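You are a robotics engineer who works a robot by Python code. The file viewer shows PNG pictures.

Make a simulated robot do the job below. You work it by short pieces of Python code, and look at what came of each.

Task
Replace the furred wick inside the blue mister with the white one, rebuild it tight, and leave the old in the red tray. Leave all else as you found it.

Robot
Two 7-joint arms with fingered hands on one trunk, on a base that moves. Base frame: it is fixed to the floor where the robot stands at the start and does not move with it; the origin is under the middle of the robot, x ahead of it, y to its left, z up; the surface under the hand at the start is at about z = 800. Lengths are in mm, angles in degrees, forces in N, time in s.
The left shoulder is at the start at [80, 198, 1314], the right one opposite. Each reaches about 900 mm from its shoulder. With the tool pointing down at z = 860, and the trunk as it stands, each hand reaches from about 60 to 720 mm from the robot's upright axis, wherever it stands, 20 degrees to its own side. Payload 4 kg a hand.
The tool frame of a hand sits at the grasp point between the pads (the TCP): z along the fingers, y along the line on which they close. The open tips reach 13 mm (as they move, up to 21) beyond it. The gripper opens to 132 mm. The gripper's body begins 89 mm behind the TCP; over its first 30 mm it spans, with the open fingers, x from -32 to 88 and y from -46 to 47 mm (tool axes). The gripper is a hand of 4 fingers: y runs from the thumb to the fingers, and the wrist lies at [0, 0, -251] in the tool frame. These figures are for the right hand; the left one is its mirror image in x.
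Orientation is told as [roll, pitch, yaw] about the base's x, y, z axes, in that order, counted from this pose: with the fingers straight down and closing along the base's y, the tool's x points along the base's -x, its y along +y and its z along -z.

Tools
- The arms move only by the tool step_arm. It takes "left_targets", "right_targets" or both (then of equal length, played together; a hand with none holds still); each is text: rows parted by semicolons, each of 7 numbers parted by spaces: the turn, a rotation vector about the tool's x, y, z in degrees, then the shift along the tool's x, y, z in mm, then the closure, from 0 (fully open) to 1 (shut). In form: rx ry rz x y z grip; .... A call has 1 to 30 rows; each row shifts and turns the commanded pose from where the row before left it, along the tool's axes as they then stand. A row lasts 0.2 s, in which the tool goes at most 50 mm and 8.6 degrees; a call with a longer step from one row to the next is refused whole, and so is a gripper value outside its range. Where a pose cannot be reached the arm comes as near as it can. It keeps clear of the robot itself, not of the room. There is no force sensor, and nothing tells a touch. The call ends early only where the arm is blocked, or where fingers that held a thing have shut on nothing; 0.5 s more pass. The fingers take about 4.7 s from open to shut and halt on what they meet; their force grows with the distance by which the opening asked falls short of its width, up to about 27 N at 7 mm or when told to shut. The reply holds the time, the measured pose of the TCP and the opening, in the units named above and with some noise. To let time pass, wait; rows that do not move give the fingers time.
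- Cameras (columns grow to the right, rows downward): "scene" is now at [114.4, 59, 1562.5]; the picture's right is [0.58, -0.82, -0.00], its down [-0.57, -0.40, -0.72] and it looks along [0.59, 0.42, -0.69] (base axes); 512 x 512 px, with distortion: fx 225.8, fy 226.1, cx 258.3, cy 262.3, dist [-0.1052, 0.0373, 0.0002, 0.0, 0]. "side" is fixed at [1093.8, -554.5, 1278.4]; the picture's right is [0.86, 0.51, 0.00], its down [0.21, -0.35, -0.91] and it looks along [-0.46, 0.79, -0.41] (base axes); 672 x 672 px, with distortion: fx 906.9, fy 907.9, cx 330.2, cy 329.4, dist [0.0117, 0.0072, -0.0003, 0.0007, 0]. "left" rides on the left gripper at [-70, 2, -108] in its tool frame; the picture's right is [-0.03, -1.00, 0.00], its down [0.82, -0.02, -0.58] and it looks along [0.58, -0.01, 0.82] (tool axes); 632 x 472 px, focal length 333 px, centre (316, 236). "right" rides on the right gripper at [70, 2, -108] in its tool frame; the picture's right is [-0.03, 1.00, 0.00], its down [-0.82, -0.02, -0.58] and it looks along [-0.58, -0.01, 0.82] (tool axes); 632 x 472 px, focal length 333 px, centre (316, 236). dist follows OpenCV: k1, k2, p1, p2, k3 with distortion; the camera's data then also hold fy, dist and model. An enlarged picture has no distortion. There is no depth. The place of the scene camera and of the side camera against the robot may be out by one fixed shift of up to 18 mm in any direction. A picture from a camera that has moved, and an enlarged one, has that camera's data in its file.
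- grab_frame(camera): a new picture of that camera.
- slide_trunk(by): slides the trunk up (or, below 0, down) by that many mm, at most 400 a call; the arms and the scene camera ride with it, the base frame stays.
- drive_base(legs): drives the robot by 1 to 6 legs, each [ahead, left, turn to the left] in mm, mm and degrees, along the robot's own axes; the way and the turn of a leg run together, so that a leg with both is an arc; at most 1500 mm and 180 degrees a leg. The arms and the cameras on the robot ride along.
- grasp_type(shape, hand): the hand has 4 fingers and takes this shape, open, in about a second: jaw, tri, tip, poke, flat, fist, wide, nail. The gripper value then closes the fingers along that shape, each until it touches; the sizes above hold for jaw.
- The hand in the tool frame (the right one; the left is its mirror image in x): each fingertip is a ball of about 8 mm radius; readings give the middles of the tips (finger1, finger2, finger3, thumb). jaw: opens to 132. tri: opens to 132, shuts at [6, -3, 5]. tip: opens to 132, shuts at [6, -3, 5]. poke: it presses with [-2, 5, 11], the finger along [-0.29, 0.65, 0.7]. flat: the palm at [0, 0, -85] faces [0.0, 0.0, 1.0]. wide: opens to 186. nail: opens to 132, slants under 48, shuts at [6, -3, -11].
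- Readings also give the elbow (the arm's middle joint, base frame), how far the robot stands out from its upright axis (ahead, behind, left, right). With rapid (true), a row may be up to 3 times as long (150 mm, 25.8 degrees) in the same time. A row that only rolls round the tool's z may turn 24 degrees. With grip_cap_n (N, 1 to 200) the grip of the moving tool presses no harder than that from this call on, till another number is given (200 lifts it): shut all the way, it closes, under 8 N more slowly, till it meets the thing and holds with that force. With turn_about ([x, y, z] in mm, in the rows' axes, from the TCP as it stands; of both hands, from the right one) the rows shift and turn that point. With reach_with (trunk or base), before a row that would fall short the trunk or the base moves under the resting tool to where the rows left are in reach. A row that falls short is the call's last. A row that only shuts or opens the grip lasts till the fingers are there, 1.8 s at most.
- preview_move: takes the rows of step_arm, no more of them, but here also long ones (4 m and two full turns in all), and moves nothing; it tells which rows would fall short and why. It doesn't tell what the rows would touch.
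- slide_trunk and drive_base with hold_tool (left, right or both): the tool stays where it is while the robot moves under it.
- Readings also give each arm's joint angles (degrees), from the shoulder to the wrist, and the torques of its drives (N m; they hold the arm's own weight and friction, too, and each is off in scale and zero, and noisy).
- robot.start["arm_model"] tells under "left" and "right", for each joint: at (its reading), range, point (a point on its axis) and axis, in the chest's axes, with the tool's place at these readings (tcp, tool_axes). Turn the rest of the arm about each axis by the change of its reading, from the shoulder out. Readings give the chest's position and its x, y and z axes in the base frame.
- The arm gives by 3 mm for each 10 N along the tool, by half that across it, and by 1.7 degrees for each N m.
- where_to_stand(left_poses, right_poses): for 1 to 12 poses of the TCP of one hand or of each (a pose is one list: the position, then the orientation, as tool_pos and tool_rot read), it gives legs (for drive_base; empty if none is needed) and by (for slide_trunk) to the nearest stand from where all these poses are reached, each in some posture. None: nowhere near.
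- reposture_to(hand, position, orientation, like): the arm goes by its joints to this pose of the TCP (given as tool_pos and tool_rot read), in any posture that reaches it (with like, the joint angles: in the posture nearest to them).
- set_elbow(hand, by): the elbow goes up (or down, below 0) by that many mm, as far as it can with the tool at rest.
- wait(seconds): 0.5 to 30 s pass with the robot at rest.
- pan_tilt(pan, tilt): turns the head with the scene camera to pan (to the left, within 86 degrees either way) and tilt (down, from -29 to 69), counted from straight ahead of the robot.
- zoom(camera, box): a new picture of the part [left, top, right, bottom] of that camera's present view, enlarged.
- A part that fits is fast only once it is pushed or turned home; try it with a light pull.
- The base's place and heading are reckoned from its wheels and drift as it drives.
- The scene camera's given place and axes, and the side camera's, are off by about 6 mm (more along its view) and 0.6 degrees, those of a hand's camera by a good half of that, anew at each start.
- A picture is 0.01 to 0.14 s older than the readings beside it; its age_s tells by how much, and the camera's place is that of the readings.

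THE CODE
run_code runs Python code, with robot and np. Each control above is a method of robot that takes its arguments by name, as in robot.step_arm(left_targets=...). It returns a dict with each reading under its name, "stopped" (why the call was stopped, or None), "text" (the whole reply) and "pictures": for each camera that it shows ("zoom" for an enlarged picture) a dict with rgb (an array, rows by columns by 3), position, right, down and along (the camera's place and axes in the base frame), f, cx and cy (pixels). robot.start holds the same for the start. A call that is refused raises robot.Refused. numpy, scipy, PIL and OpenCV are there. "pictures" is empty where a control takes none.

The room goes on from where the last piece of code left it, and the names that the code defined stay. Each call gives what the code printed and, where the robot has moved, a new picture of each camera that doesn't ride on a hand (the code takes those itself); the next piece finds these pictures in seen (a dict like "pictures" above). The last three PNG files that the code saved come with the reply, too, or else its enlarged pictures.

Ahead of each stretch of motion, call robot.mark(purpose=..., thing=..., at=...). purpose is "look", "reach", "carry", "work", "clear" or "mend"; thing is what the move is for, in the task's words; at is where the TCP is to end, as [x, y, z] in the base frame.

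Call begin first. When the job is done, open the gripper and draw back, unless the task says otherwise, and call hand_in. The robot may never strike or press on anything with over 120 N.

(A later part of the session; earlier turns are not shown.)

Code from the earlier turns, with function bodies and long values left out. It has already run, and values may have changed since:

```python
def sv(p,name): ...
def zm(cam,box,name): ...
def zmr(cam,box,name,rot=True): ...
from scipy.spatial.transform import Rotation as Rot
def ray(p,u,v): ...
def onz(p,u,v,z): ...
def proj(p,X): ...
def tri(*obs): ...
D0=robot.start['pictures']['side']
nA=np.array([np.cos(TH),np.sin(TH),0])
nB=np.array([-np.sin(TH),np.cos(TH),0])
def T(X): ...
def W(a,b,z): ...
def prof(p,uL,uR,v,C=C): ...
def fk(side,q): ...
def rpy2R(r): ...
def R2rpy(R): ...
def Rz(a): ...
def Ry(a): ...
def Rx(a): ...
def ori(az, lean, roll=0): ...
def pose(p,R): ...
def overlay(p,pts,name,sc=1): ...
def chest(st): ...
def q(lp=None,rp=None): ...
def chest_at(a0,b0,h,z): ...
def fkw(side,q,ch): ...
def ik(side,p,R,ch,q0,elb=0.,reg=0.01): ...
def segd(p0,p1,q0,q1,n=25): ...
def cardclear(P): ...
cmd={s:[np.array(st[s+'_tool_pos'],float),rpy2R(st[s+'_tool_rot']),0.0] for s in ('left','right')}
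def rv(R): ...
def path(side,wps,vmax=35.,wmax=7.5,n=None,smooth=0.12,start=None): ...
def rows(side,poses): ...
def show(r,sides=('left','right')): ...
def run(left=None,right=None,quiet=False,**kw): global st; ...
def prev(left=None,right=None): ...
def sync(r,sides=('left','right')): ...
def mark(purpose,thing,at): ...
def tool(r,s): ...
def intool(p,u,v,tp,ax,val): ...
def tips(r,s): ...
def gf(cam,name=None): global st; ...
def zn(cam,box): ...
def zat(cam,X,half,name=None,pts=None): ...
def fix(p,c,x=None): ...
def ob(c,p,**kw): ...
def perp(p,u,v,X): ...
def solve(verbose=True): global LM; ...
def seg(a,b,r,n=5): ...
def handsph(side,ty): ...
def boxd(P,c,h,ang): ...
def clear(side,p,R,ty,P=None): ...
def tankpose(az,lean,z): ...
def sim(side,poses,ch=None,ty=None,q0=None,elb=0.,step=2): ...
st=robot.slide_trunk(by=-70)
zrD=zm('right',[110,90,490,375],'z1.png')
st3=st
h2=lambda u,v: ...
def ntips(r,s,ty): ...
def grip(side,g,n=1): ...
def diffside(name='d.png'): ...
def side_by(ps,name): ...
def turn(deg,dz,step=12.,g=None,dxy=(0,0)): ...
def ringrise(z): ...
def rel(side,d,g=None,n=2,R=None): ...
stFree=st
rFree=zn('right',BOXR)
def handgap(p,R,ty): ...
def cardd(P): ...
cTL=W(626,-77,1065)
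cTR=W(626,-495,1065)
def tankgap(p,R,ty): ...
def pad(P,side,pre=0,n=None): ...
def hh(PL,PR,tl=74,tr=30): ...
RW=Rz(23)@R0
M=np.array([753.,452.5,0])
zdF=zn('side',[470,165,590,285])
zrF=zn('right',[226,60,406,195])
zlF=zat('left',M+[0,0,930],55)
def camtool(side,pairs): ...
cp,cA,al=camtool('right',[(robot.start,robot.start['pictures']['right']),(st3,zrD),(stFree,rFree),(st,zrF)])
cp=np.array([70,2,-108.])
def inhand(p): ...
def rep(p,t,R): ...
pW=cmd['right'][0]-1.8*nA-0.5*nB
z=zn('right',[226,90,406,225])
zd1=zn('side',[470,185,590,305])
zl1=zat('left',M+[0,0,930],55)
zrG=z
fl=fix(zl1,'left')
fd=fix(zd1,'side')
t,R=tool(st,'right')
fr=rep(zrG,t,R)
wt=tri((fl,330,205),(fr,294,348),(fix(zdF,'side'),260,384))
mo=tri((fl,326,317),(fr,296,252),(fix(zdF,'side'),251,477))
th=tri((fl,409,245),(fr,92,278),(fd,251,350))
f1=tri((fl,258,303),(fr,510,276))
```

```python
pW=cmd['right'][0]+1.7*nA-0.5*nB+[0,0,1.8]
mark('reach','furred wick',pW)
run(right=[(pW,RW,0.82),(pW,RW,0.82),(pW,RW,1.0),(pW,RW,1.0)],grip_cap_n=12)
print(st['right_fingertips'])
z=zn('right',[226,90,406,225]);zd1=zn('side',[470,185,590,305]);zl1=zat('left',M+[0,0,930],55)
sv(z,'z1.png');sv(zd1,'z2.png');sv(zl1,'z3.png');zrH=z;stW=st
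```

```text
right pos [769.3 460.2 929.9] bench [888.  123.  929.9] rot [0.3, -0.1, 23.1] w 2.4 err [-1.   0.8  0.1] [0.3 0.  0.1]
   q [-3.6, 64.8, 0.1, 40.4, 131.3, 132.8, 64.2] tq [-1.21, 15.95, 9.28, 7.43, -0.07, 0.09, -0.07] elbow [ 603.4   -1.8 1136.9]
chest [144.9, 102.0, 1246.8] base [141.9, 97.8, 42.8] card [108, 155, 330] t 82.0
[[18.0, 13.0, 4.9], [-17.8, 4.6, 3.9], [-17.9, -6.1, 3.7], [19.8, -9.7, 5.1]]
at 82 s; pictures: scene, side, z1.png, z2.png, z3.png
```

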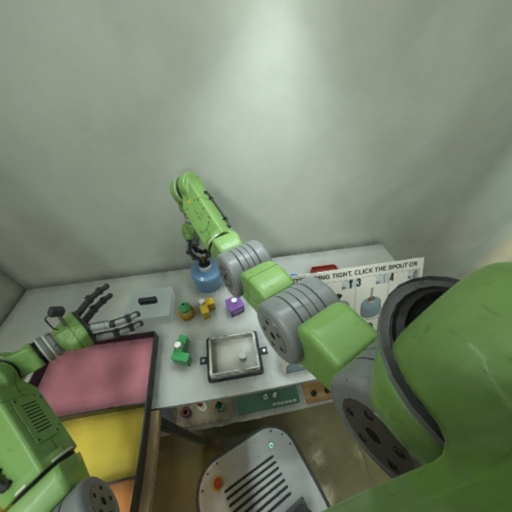

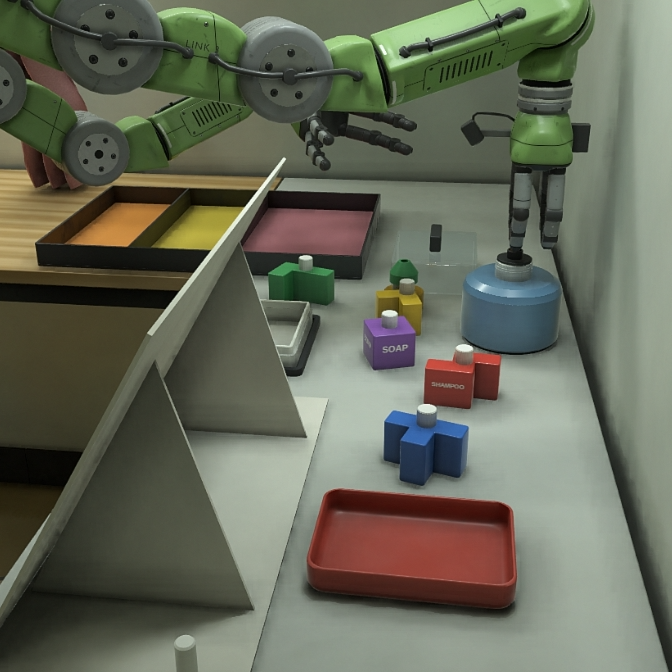

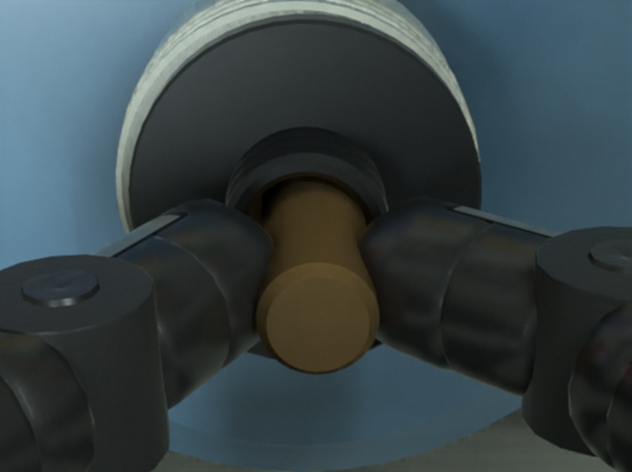

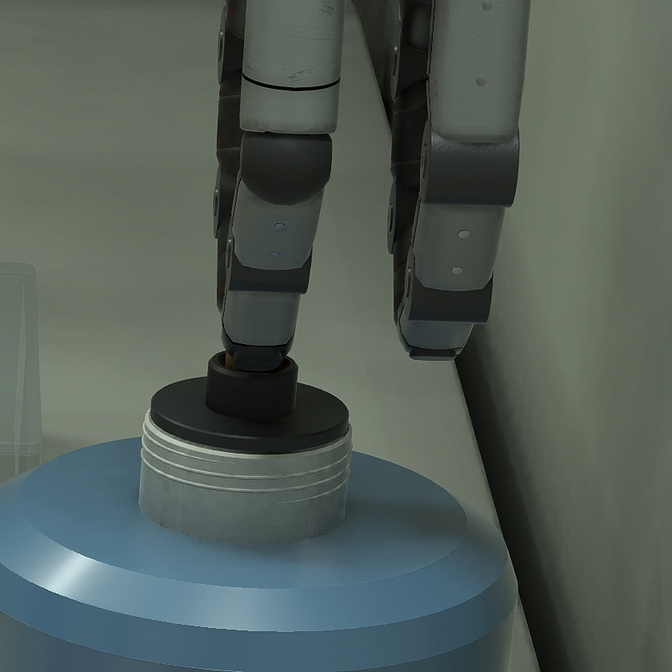

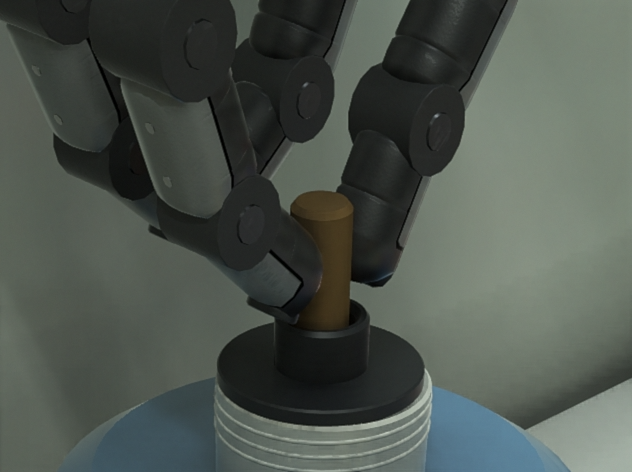

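```python
p0=cmd['right'][0]-2.0*nB-0.3*nA
mark('carry','furred wick',p0+[0,0,25])
run(right=[(p0+[0,0,z],RW,1.0) for z in (0.5,3,8,14,20,25)])
print(st['right_fingertips'])
z=zn('right',[226,60,406,195]);zd1=zn('side',[470,185,590,305]);zl1=zat('left',M+[0,0,930],55)
sv(z,'z1.png');sv(zd1,'z2.png');sv(zl1,'z3.png')
```

```text
right pos [769.9 456.8 956.8] bench [887.2 119.7 956.8] rot [0.3, -0.2, 23.1] w 3.3 err [-0.9 -0.6  2. ] [ 0.4 -0.1  0.1]
   q [-3.3, 64.8, 3.1, 40.4, 127.4, 138.4, 60.1] tq [-1.47, 16.38, 8.76, 6.77, -0.1, -0.1, 0.01] elbow [ 606.6   -0.5 1146.1]
chest [144.9, 102.0, 1246.8] base [141.9, 97.8, 42.8] card [113, 161, 333] t 83.8
[[18.0, 13.0, 4.9], [-17.8, 4.6, 3.9], [-17.9, -6.1, 3.7], [18.0, -9.9, 4.5]]
at 84 s; pictures: scene, side, z1.png, z2.png, z3.png
```

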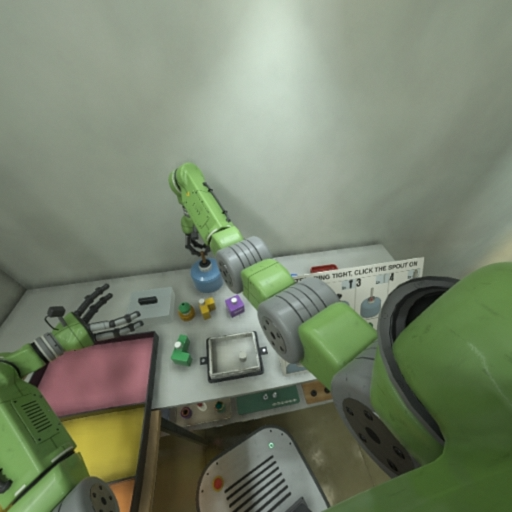

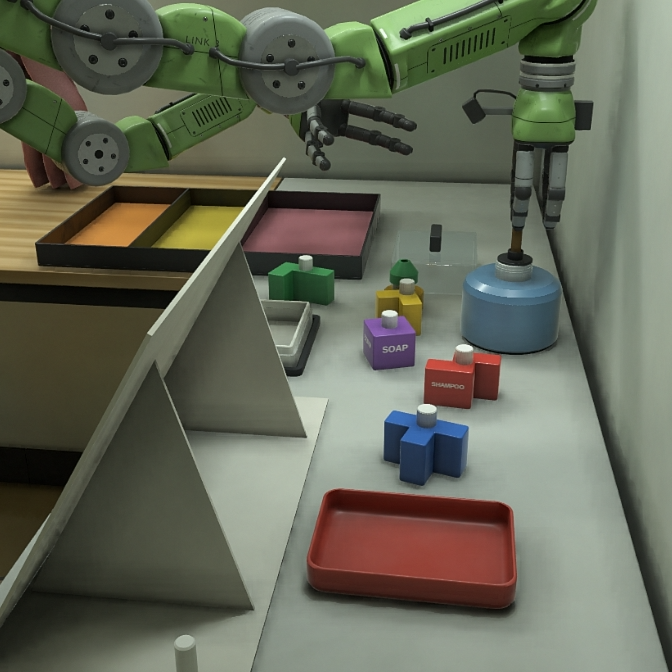

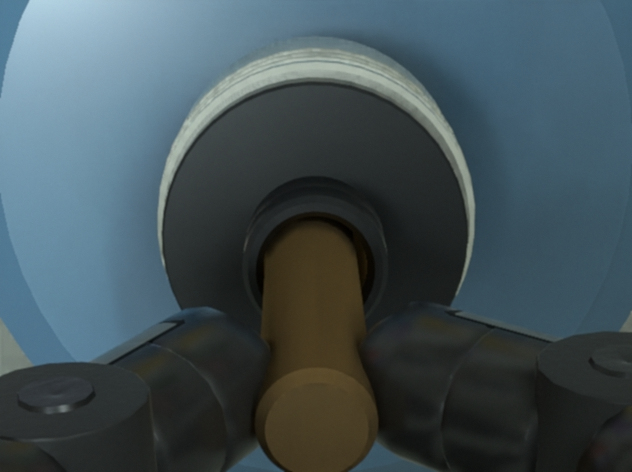

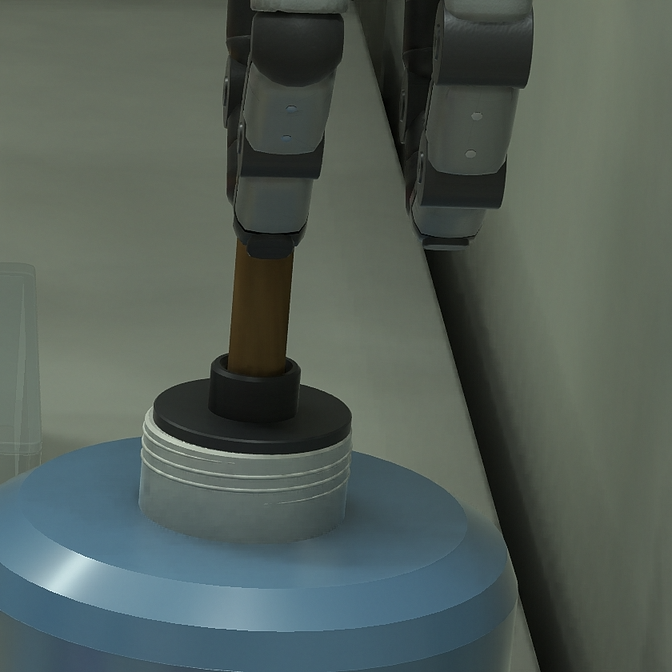

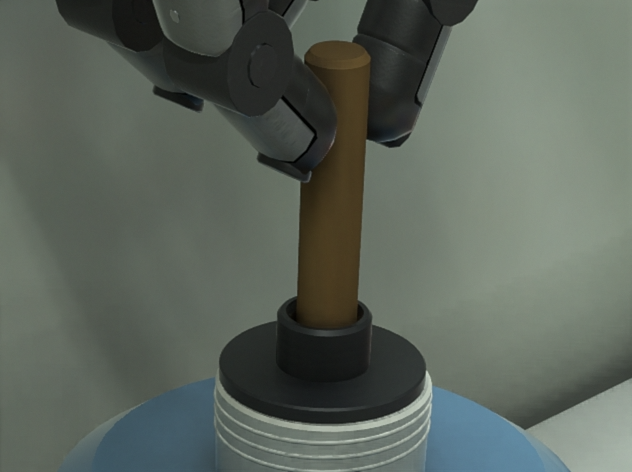

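```python
p0=cmd['right'][0]-1.1*nA+0.6*nB
P=[(p0+[0,0,z],RW,1.0) for z in (3,10,20,31,42,53,63,71,75)]
r=prev(right=P)
assert 'every row' in r['text']
mark('carry','furred wick',P[-1][0])
run(right=P)
z=zn('right',[226,40,406,175]);zd1=zn('side',[440,140,600,300]);zl1=zat('left',M+[0,0,930],55)
sv(z,'z1.png');sv(zd1,'z2.png');sv(zl1,'z3.png')
```

```text
every row is in reach
right fingertips at the last pose, as now bent (base frame): [[747.0, 462.0, 1025.0], [784.0, 469.0, 1026.0], [788.0, 459.0, 1026.0], [756.0, 441.0, 1025.0]]
right pos [ 768.7  458.2 1030.6] bench [ 886.6  121.4 1030.6] rot [0.3, -0.1, 23.1] w 2.5 err [-0.8  0.7  0.8] [0.3 0.  0.1]
   q [-3.5, 68.6, 11.0, 34.6, 117.6, 150.8, 50.5] tq [-1.07, 16.38, 8.56, 7.13, -0.05, 0.05, -0.01] elbow [ 613.1    1.7 1188.8]
chest [144.9, 102.1, 1246.8] base [141.9, 97.8, 42.8] card [150, 199, 357] t 86.1
at 86 s; pictures: scene, side, z1.png, z2.png, z3.png
```

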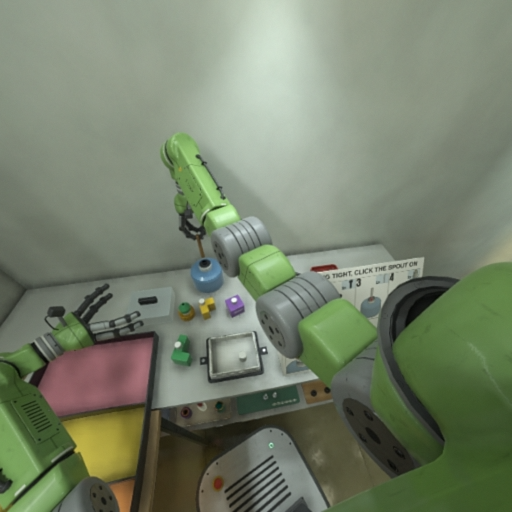

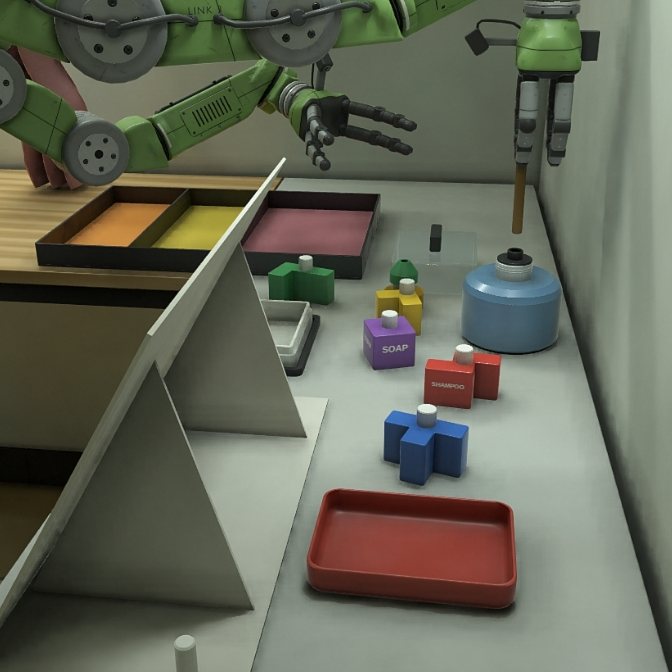

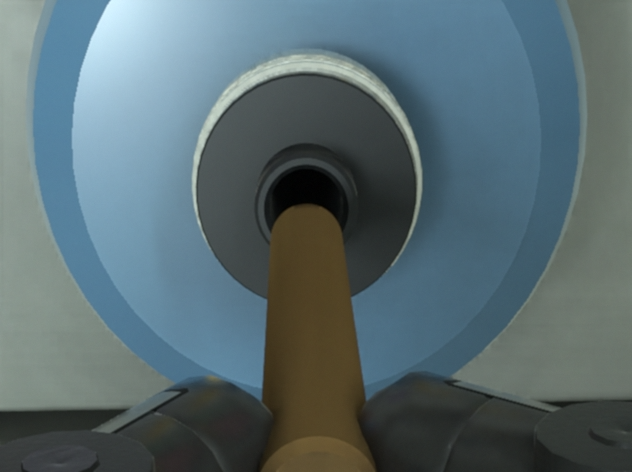

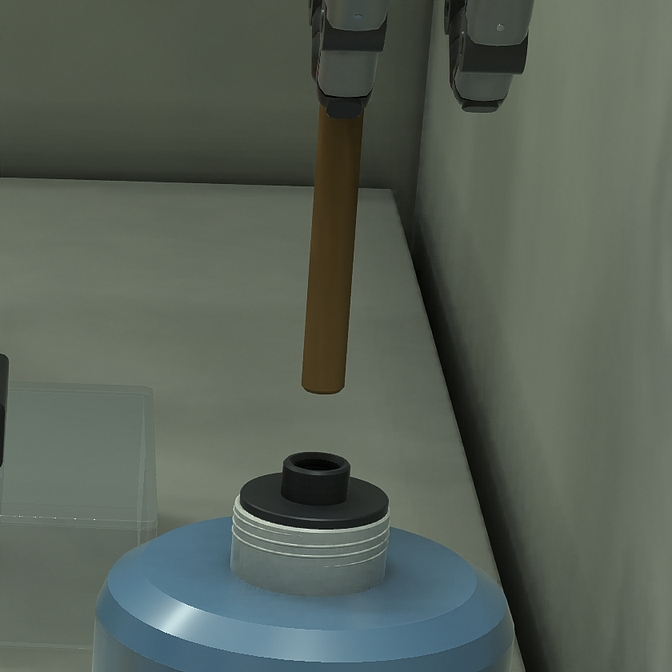

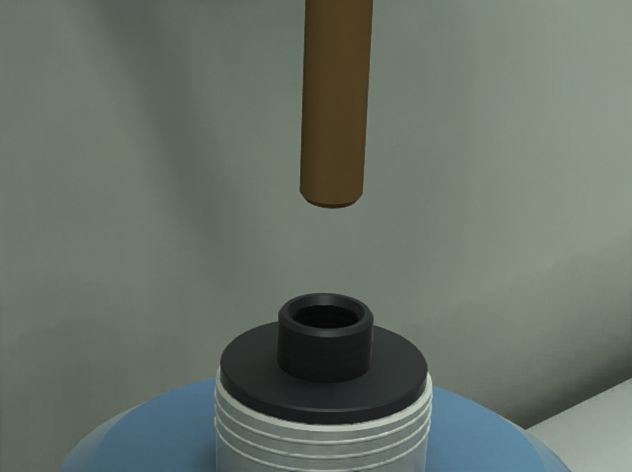

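```python
REF=dict(cmd=[cmd['right'][0].copy(),RW],zr=z,zd=zd1,zl=zl1,st=st)
wb=tri((fix(zd1,'side'),323,387),(fix(zl1,'left'),331,196));mo=tri((fix(zd1,'side'),316.5,463),(fix(zl1,'left'),326,313))
print('bottom',T(wb[0]),wb[1],'mouth',T(mo[0]),mo[1],st['trunk travel left (down, up)'])
c,Rc=chest(st);chU=(c+[0,0,182],Rc)
def arc(a0,b,th,zf=803): 
    return W(a0+91*np.sin(np.radians(th))+6*(1-np.cos(np.radians(th)))+18,b,zf+91*np.cos(np.radians(th))+6*np.sin(np.radians(th))+5)
def fgap(P): return round(min(segd(P[4],P[5],cTL,cTR)-40,segd(P[3],P[4],cTL,cTR)-48))
for a0 in (715,725):
  for th in (0,30,50,65,75):
    p=arc(a0,-312,th);o=[]
    for elb in (0.01,-1):
        if elb>0: qq,e=ik('right',p,RW,chU,st['right_joint angles'],elb=elb)
        else:
            best=None
            for j3 in (-20,0,15,30):
                q2,e2=ik('right',p,RW,chU,[45,40,j3,60,140,120,30])
                g=fgap(fkw('right',q2,chU)[2])
                if best is None or g<best[0]: best=(g,q2,e2)
            qq,e=best[1:]
        o.append((qq[1:4],round(e,1),fgap(fkw('right',qq,chU)[2])))
    print(a0,th,T(p),o)
```

```text
bottom [869.6 120.8 935.5] [0.9, 0.9] mouth [869.8 120.6 912.9] [0.7, 0.7] [-654.0, 186.0]
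715 0 [ 733. -312.  899.] [(array([-0.3, 75.6,  2. ]), np.float64(0.0), 69), (array([ 27.6, -13.3,  87.1]), np.float64(0.0), 21)]
715 30 [ 779.3 -312.   889.8] [(array([15.8, 57.6,  2. ]), np.float64(0.0), 75), (array([ 36.9, -15.3,  73.4]), np.float64(0.0), 22)]
715 50 [ 804.9 -312.   871.1] [(array([28.4, 40.9,  2. ]), np.float64(0.0), 75), (array([ 43.7, -16.8,  60.5]), np.float64(0.0), 21)]
715 65 [ 818.9 -312.   851.9] [(array([40.3, 23.9,  2. ]), np.float64(0.0), 75), (array([ 49.3, -17.3,  47.3]), np.float64(0.0), 29)]
715 75 [ 825.3 -312.   837.3] [(array([ 64.2, -11.9,   5.7]), np.float64(0.1), 90), (array([ 54.1, -15.9,  33.2]), np.float64(0.0), 43)]
725 0 [ 743. -312.  899.] [(array([ 2.9, 72.4,  2. ]), np.float64(0.0), 71), (array([ 29.4, -13.6,  84.7]), np.float64(0.0), 21)]
725 30 [ 789.3 -312.   889.8] [(array([19.5, 53.5,  2. ]), np.float64(0.0), 79), (array([ 39. , -15.6,  70.2]), np.float64(0.0), 22)]
725 50 [ 814.9 -312.   871.1] [(array([33.1, 35.3,  2. ]), np.float64(0.0), 80), (array([ 46.3, -17. ,  56. ]), np.float64(0.0), 27)]
725 65 [ 828.9 -312.   851.9] [(array([48.9, 12.9,  2. ]), np.float64(0.1), 85), (array([ 52.9, -16.6,  39.6]), np.float64(0.0), 42)]
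725 75 [ 835.3 -312.   837.3] [(array([ 58.8, -12.1,  18.3]), np.float64(3.2), 69), (array([ 58.5, -12.2,  19. ]), np.float64(3.2), 68)]
at 86 s; pictures: none, as the robot has not moved
```

```python
PR=path('right',[(W(850,-60,1032),RW,None),(W(760,-314,1030),RW,None)],vmax=38,smooth=0.5)
sim('right',PR,step=3);r=prev(right=PR)
```

```text
0 [ 884.5  107.7 1030. ] [ -2.5  65.8  14.9  34.2 115.3 153.3  47.4] 0.0 [('wall', 35), ('card', 72), ('yelk', 193)]
3 [ 863.3    7.7 1031.1] [  6.1  43.   51.   24.  106.1 163.5  29.6] 0.0 [('card', 45), ('wall', 57), ('redk', 163)]
6 [ 834.3  -99.7 1031.5] [ 16.9  28.5  74.3  15.4 105.7 164.   18.3] 0.0 [('card', 61), ('wall', 86), ('redk', 158)]
9 [ 798.5 -205.3 1030.9] [ 29.1  19.4  87.8  10.7 106.9 162.7   7.4] 0.0 [('card', 69), ('wall', 121), ('bluek', 155)]
12 [ 764.3 -301.7 1030.1] [ 41.1  17.3  91.7   8.  109.5 159.9  -2. ] 0.0 [('card', 75), ('wall', 156), ('bluek', 182)]
13 [ 760. -314. 1030.] [ 42.6  17.6  91.6   7.8 109.9 159.5  -3.1] 0.0 [('card', 76), ('wall', 160), ('blue', 189)]
every row is in reach
right fingertips at the last pose, as now bent (base frame): [[801.0, 12.0, 1025.0], [838.0, 19.0, 1026.0], [842.0, 9.0, 1026.0], [810.0, -9.0, 1025.0]]
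at 86 s; pictures: scene, side
```

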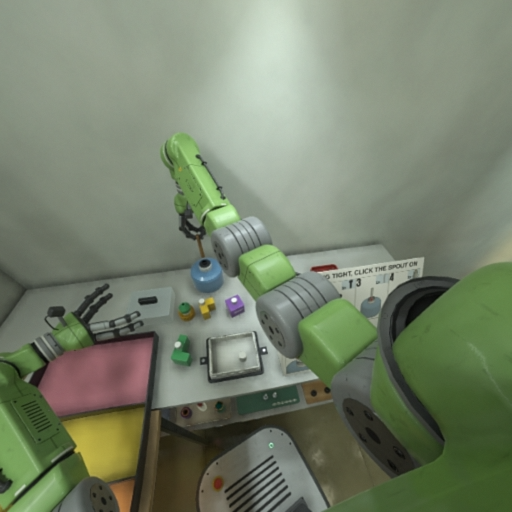

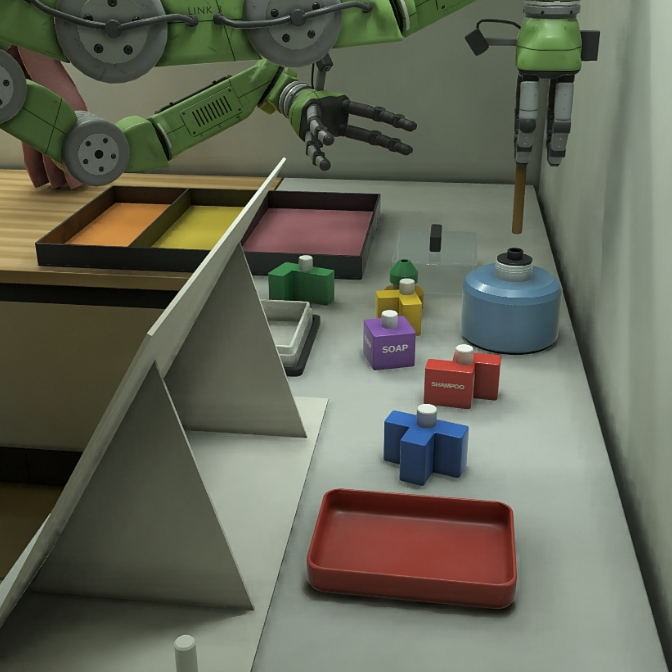

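```python
mark('carry','furred wick',W(753,-314,899))
run(right=PR);assert not st['stopped']
c0=cmd['right'][0].copy()
st=robot.slide_trunk(by=180,hold_tool='right');sync(st,['left']);show(st);print(st['right_fingertips'],st['trunk travel left (down, up)'])
pr=gf('right','r.png')
```

```text
right pos [ 823.2    6.9 1030.4] bench [ 760.5 -315.3 1030.4] rot [0.1, 0.2, 23.2] w 2.4 err [ 0.9 -1.   0.4] [0.  0.2 0.2]
   q [42.6, 17.3, 91.1, 8.8, 108.5, 161.1, -4.7] tq [-1.31, 10.93, 8.06, 7.35, -0.07, 0.01, -0.05] elbow [ 489.6 -201.2 1175.1]
chest [146.5, 98.4, 1248.0] base [141.9, 97.8, 42.8] card [127, 127, 198] t 90.2
left pos [ 485.4  568.2 1074.5] bench [ 668.8  333.4 1074.5] rot [-0.4, -77.8, -21.6] w 131.3 err [0. 0. 0.] [0. 0. 0.]
   q [20.2, -13.1, 60.2, 62.1, 111.6, -108.5, 54.6] tq [-1.28, 9.78, 11.65, 6.23, 0.93, 0.89, 0.09] elbow [ 263.5  317.2 1065. ]
right pos [ 822.3    6.5 1029.2] bench [ 759.5 -315.3 1029.2] rot [0.1, 0.1, 23.2] w 4.1 err [ 0.  -1.4 -0.8] [0.1 0.1 0.2]
   q [42.6, 9.1, 80.4, 26.0, 113.5, 155.6, 0.2] tq [-1.58, 10.9, 9.0, 6.83, -0.15, -0.07, -0.04] elbow [ 488.8 -202.1 1183.2]
chest [146.3, 98.5, 1314.3] base [141.9, 97.8, 42.8] card [133, 133, 198] t 94.2
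[[18.0, 13.0, 4.9], [-17.7, 4.5, 3.5], [-18.3, -6.5, 2.4], [19.2, -9.8, 4.7]] [-723.0, 117.0]
at 94 s; pictures: scene, side, r.png
```

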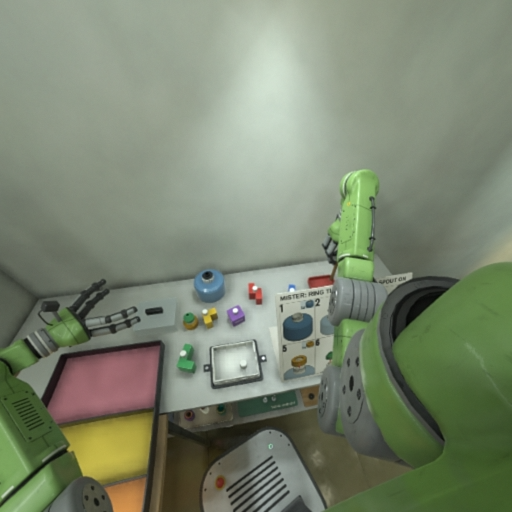

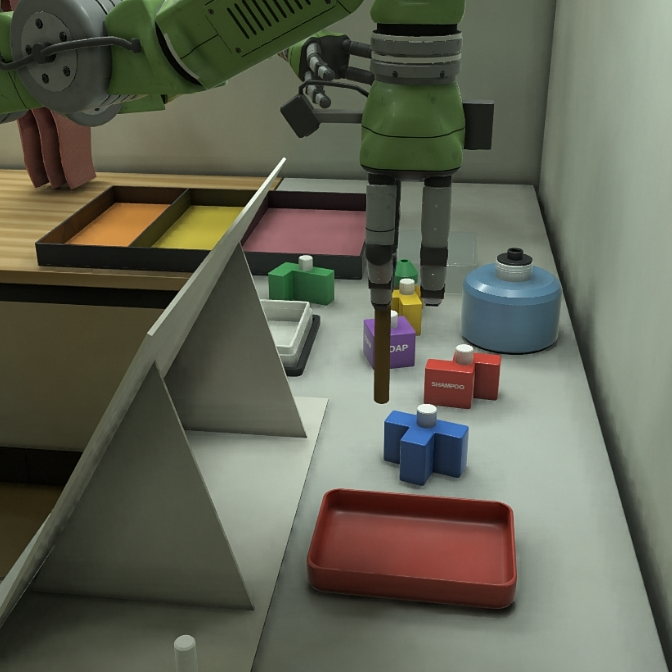

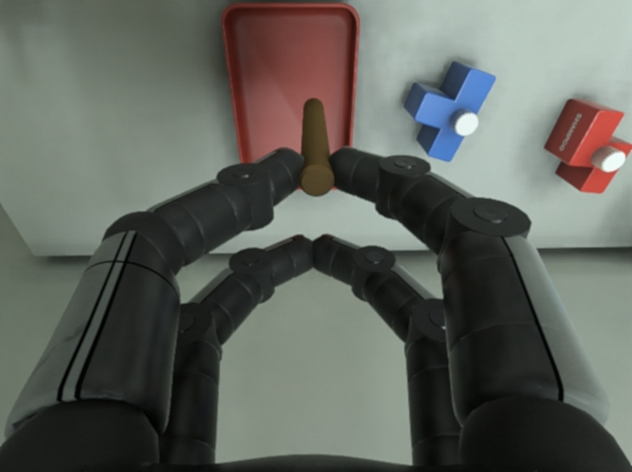

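```python
print(st['text'])
```

```text
clock: 94.2
left_tool_pos: [485.4, 568.2, 1074.5]
left_tool_rot: [-0.4, -77.8, -21.6]
left_grip_width: 131.3
left_shape: jaw
left_fingertips: [[-17.6, 73.5, 5.4], [18.4, 74.9, 5.2], [17.3, -74.0, 5.7], [-18.4, -74.2, 5.1]]
left_joint angles: [20.2, -13.1, 60.2, 62.1, 111.6, -108.5, 54.6]
left_joint torques: [-1.28, 9.78, 11.65, 6.23, 0.93, 0.89, 0.09]
left_elbow: [118.6, 394.9, 1065.0]
right_tool_pos: [822.3, 6.5, 1029.2]
right_tool_rot: [0.1, 0.1, 23.2]
right_grip_width: 4.1
right_shape: jaw
right_fingertips: [[18.0, 13.0, 4.9], [-17.7, 4.5, 3.5], [-18.3, -6.5, 2.4], [19.2, -9.8, 4.7]]
right_joint angles: [42.6, 9.1, 80.4, 26.0, 113.5, 155.6, 0.2]
right_joint torques: [-1.58, 10.9, 9.0, 6.83, -0.15, -0.07, -0.04]
right_elbow: [528.9, 4.9, 1183.2]
right hand out of reach, approached as far as the arm can: row 1
trunk travel left (down, up): [-723.0, 117.0]
robot x, y, heading: [141.9, 97.8, 42.8]
stands out: [654.0, 275.0, 388.0, 584.0]
chest position: [146.3, 98.5, 1314.3]
chest axes: [[0.736, 0.677, -0.0021], [-0.677, 0.736, 0.0007], [0.002, 0.0009, 1.0]]
head pan, tilt: [-29.9, 46.0]
at 94 s; pictures: none, as the robot has not moved
```

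```python
st=robot.slide_trunk(by=112,hold_tool='right');sync(st,['left']);show(st);print([l for l in st['text'].split('\n') if 'reach' in l or 'trunk' in l])
```

```text
left pos [ 484.7  570.1 1144.8] bench [ 668.9  335.4 1144.8] rot [-0.4, -77.8, -21.6] w 131.3 err [0. 0. 0.] [0. 0. 0.]
   q [20.2, -15.6, 67.7, 57.1, 111.7, -108.5, 54.6] tq [-1.18, 9.57, 11.92, 6.22, 0.94, 0.89, 0.08] elbow [ 260.7  315.6 1135.6]
right pos [ 822.2    6.8 1027.8] bench [ 759.5 -315.  1027.8] rot [0.1, 0.1, 23.2] w 3.3 err [-0.1 -1.1 -2.2] [0.1 0.1 0.2]
   q [42.7, 5.9, 71.5, 34.4, 121.4, 146.2, 8.1] tq [-1.32, 10.79, 8.95, 7.12, -0.08, 0.03, -0.05] elbow [ 483.  -202.4 1200.4]
chest [146.4, 97.6, 1369.2] base [141.9, 97.8, 42.8] card [145, 145, 197] t 98.4
['right hand out of reach, approached as far as the arm can: row 1', 'trunk travel left (down, up): [-779.0, 61.0]']
at 98 s; pictures: scene, side
```

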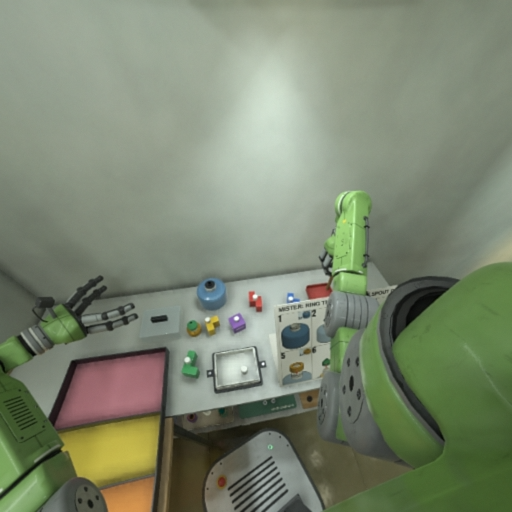

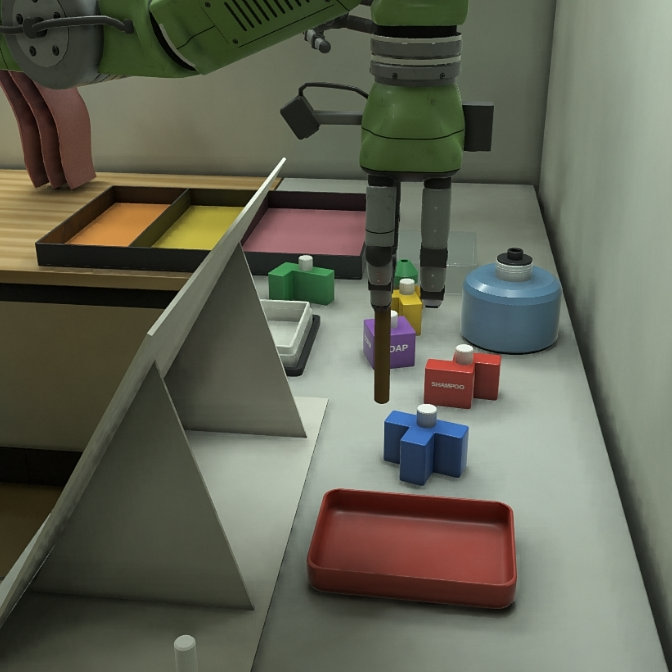

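```python
st=robot.slide_trunk(by=58,hold_tool='right');sync(st,['left']);show(st);print([l for l in st['text'].split('\n') if 'reach' in l or 'trunk' in l])
r=robot.preview_move(right_targets='0 0 0 0 0 0 1');print(r['text'],tips(st,'right'))
pr=gf('right');zrT=zn('right',[170,0,430,195]);sv(zrT,'r.png');zdT=zn('side',[290,380,530,620]);sv(zdT,'z1.png')
```

```text
left pos [ 484.9  568.7 1203.4] bench [ 668.6  334.  1203.4] rot [-0.4, -77.8, -21.6] w 131.3 err [0. 0. 0.] [0. 0. 0.]
   q [20.1, -17.0, 72.3, 54.1, 111.6, -108.4, 54.8] tq [-1.25, 9.11, 11.87, 5.79, 0.87, 0.97, 0.06] elbow [ 260.8  319.2 1190.6]
right pos [ 822.     6.8 1027.6] bench [ 759.3 -314.9 1027.6] rot [0.1, 0.1, 23.2] w 2.4 err [-0.3 -1.1 -2.4] [0.1 0.1 0.2]
   q [42.6, 4.5, 65.3, 37.4, 128.5, 136.7, 15.2] tq [-1.09, 9.94, 8.65, 7.27, -0.06, 0.0, 0.01] elbow [ 478.1 -200.3 1224.4]
chest [145.8, 98.8, 1415.2] base [141.9, 97.8, 42.8] card [160, 160, 196] t 100.6
['trunk travel left (down, up): [-826.0, 14.0]']
every row is in reach
right fingertips at the last pose, as now bent (base frame): [[801.0, 11.0, 1023.0], [837.0, 19.0, 1024.0], [842.0, 9.0, 1024.0], [809.0, -10.0, 1022.0]] [[ 800.7   10.4 1023.1]
 [ 836.8   18.3 1023.7]
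 [ 840.9    8.9 1023.3]
 [ 808.4   -9.  1021.4]]
at 101 s; pictures: scene, side, r.png, z1.png
```

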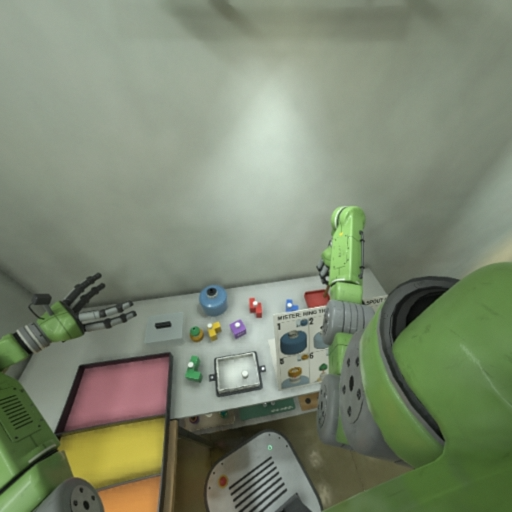

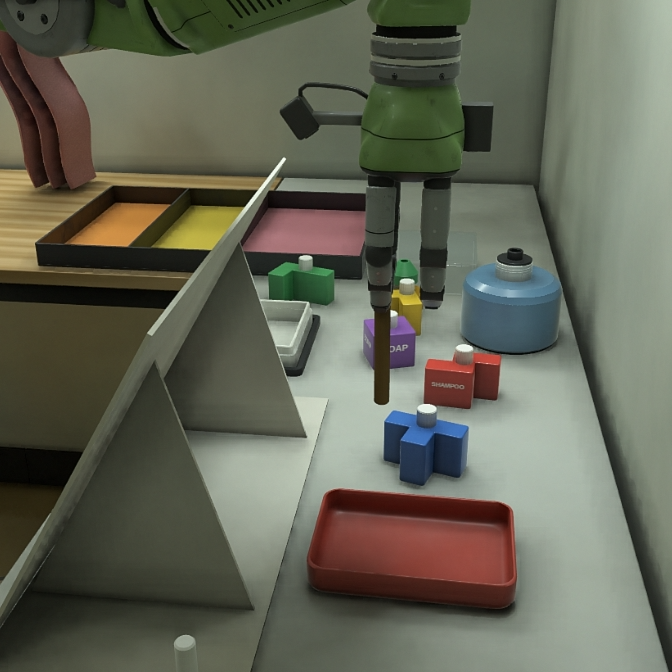

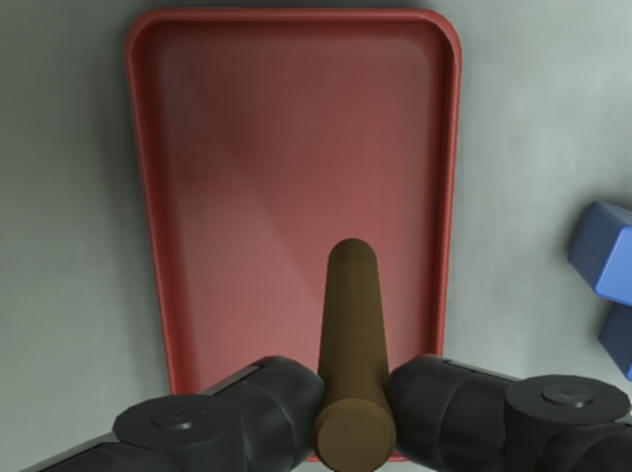

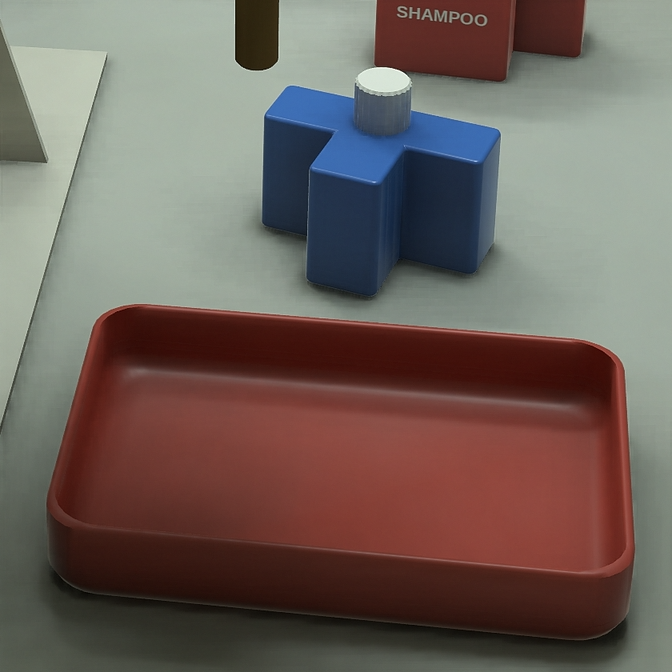

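```python
import ast
def sync2(side):
    r=robot.preview_move(**{side+'_targets':'0 0 0 0 0 0 %.2f'%cmd[side][2]})
    tb=np.array(ast.literal_eval(r['text'].split('(base frame): ')[1].split('\n')[0]))
    p=tb.mean(0)-cmd[side][1]@np.mean(st[side+'_fingertips'],0);print('cmd shift',p-cmd[side][0]);return p
cmd['right'][0]=sync2('right')
print('wick bottom',T(tri((fix(zdT,'side'),257,58),(rep(zrT,cmd['right'][0],RW),352,262))[0]))
print('rim',T(tri((fix(zdT,'side'),108,311),(rep(zrT,cmd['right'][0],RW),450,22))[0]),T(tri((fix(zdT,'side'),57,518),(rep(zrT,cmd['right'][0],RW),137,22))[0]))
P=path('right',[(arc(733,-320,0)+[0,0,8],RW,None)],vmax=28)+[(arc(733,-320,0)+[0,0,2],RW,1.)]+[(arc(733,-320,t)+[0,0,-1.0],RW,1.) for t in (1,6,13,21,30)]
P2=[(arc(733,-320,t)+[0,0,-1.],RW,1.) for t in (38,47,55)]+[(W(826,-320,852),RW,1.),(W(823,-320,840),RW,1.),(W(821,-320,831),RW,1.)]
sim('right',P+P2,step=3);r=prev(right=P+P2)
```

```text
cmd shift [ 0.3 -1.  -2. ]
wick bottom [ 743.9 -313.4  932.3]
rim [ 696.9 -280.8  821.8] [ 696.2 -381.8  821.8]
0 [ 759.3 -315.4 1019.9] [ 42.5   4.3  64.1  38.1 129.2 135.4  16.5] 0.0 [('card', 75), ('wall', 161), ('blue', 180)]
3 [ 754.6 -318.   955.9] [ 43.    4.3  54.5  41.1 136.6 124.   23.3] 0.0 [('card', 29), ('blue', 128), ('bluek', 134)]
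6 [ 751. -320.  907.] [ 43.4   5.8  46.9  41.1 141.9 114.8  28.2] 0.0 [('card', 34), ('table', 93), ('blue', 93)]
9 [ 760.5 -320.   898.1] [ 42.9   9.1  43.6  39.2 143.3 112.1  30.1] 0.0 [('card', 37), ('table', 84), ('blue', 86)]
12 [ 797.3 -320.   888.8] [ 41.3  21.2  33.6  32.5 146.5 105.6  34.9] 0.0 [('card', 36), ('table', 75), ('blue', 76)]
15 [ 828.1 -320.   864.1] [ 40.1  37.2  17.1  24.1 151.8  93.7  41.4] 0.0 [('card', 42), ('table', 50), ('blue', 61)]
18 [ 821. -320.  831.] [ 40.4  42.    8.5  21.6 155.1  85.5  44.4] 0.0 [('table', 17), ('card', 31), ('blue', 46)]
every row is in reach
right fingertips at the last pose, as now bent (base frame): [[859.0, 31.0, 826.0], [895.0, 38.0, 827.0], [900.0, 28.0, 827.0], [867.0, 10.0, 825.0]]
at 101 s; pictures: scene, side
```

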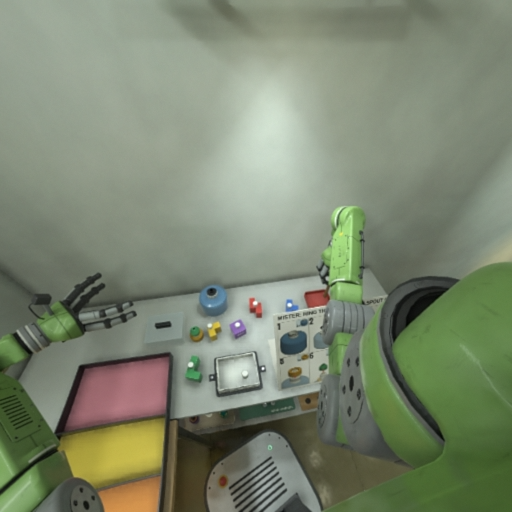

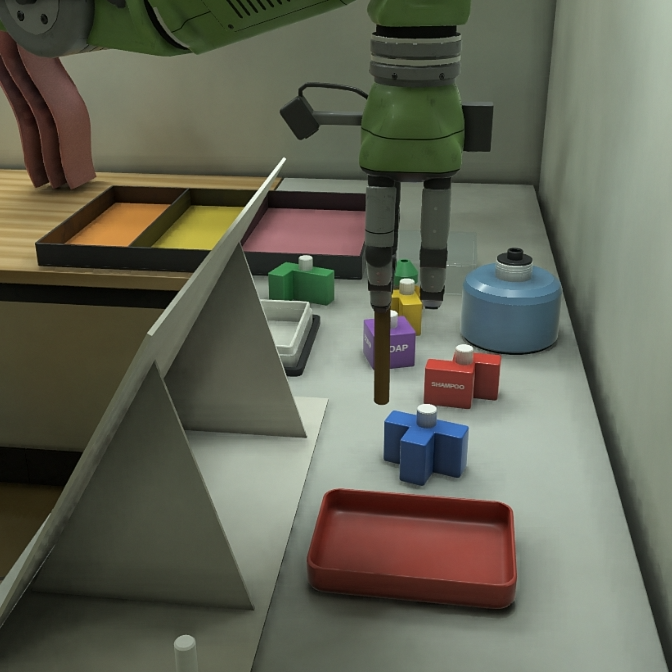

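```python
mark('carry','furred wick',P2[-1][0])
run(right=P,grip_cap_n=9);print(st['right_fingertips'],fgap(fkw('right',st['right_joint angles'],chest(st))[2]))
pr=gf('right','r.png');zdT2=zn('side',[290,380,530,620]);sv(zdT2,'z1.png')
```

```text
right pos [858.   18.1 887.3] bench [ 796.9 -318.6  887.3] rot [0.2, 0.2, 23.2] w 0.0 err [-1.   1.1 -1.5] [0.1 0.3 0.2]
   q [41.5, 22.2, 31.0, 33.3, 147.1, 104.8, 34.9] tq [-1.21, 12.02, 8.71, 7.68, -0.06, -0.03, -0.07] elbow [ 514.  -205.8 1197.5]
chest [146.7, 98.8, 1423.3] base [141.9, 97.8, 42.8] card [91, 87, 171] t 103.8
[[18.4, 7.2, 4.1], [-17.3, 4.8, 5.2], [-18.2, -5.5, 4.3], [19.3, -4.4, 3.5]] 43
at 104 s; pictures: scene, side, r.png, z1.png
```

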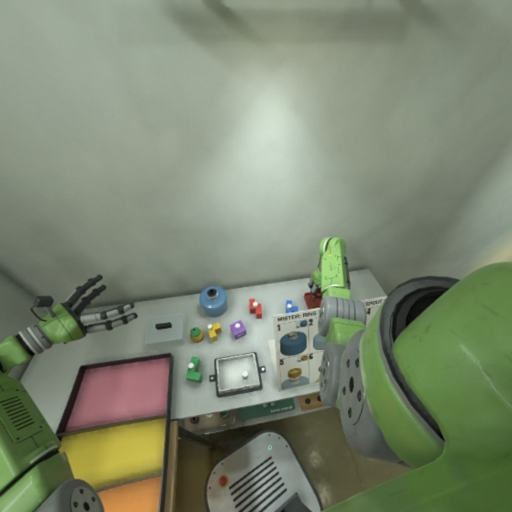

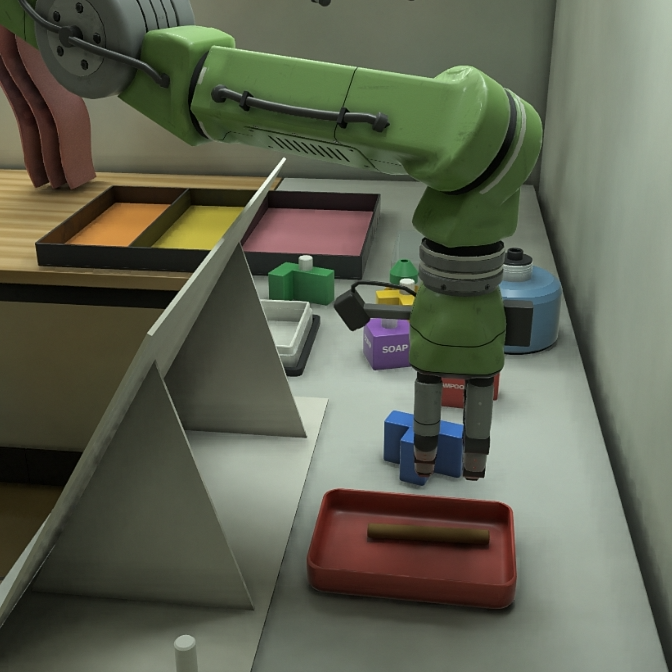

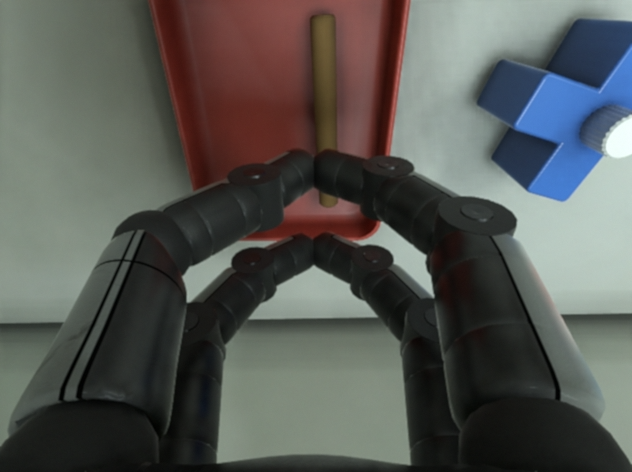

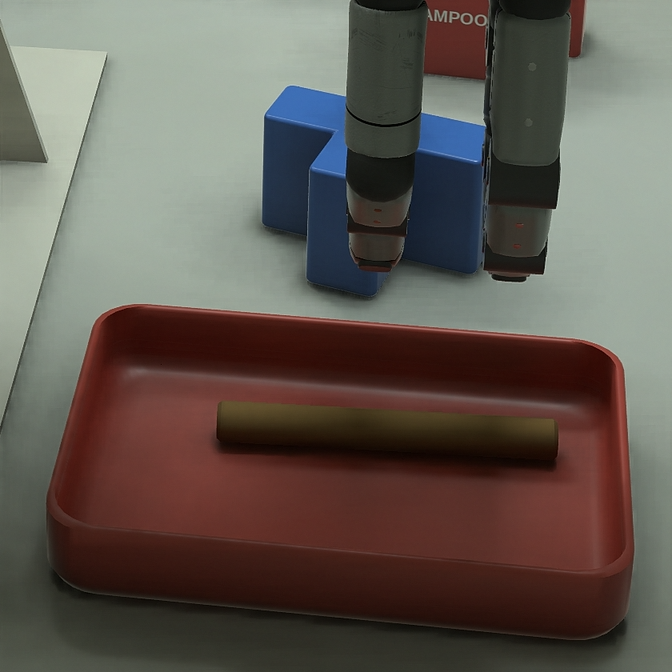

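```python
zdN=zn('side',[130,560,242,672])
print([T(onz(fix(D0,'side'),185.5,640,z)) for z in (890,900,910,920)])
PR=path('right',[(W(785,-390,965),RW,0.85),(W(740,-520,985),RW,0.76),(W(682,-560,975),RW,0.76)],vmax=36,smooth=0.25)
sim('right',PR,step=1);r=prev(right=PR)
```

```text
[array([ 650.5, -542.9,  890. ]), array([ 654.2, -553.2,  900. ]), array([ 657.9, -563.5,  910. ]), array([ 661.6, -573.8,  920. ])]
0 [ 795.9 -328.   897.6] [ 42.2  21.7  32.4  33.6 146.3 106.2  33.8] 0.0 [('card', 43), ('table', 84), ('blue', 87)]
1 [ 792.9 -345.3  916.3] [ 44.   21.6  35.   33.4 144.7 109.4  30.3] 0.0 [('card', 53), ('table', 102), ('blue', 111)]
2 [ 788.8 -368.3  941.1] [ 46.5  22.1  38.   32.6 142.7 113.2  25.9] 0.0 [('card', 61), ('table', 127), ('wall', 131)]
3 [ 782.6 -394.   959.9] [ 49.2  23.4  39.7  31.2 141.5 115.6  21.9] 0.0 [('card', 57), ('wall', 137), ('table', 146)]
4 [ 773.4 -423.6  970.1] [ 52.4  25.7  39.5  29.5 141.2 116.   18.5] 0.0 [('card', 52), ('wall', 147), ('table', 156)]
5 [ 762.3 -455.5  975.1] [ 55.8  28.8  37.7  27.5 141.7 115.1  15.6] 0.0 [('card', 45), ('wall', 158), ('table', 161)]
6 [ 751.2 -487.4  980. ] [ 59.   32.9  34.9  25.3 142.5 113.7  13.1] 0.0 [('card', 39), ('table', 166), ('wall', 169)]
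7 [ 735.5 -515.9  982.2] [ 62.2  35.7  32.9  23.7 143.1 112.5  10.6] 0.0 [('card', 33), ('table', 168), ('wall', 185)]
8 [ 712.5 -538.8  980.2] [ 65.5  35.6  33.   23.3 143.4 112.    7.6] 0.0 [('card', 36), ('table', 166), ('wall', 207)]
9 [ 691.7 -553.3  976.7] [ 68.   34.2  34.1  23.6 143.4 112.    5.1] 0.0 [('card', 36), ('table', 163), ('wall', 228)]
10 [ 682. -560.  975.] [ 69.2  33.7  34.4  23.7 143.5 111.9   4. ] 0.0 [('card', 32), ('table', 161), ('wall', 238)]
every row is in reach
right fingertips at the last pose, as now bent (base frame): [[829.0, -250.0, 970.0], [862.0, -237.0, 969.0], [867.0, -247.0, 970.0], [832.0, -261.0, 970.0]]
at 104 s; pictures: scene, side, 227_zoom.png
```

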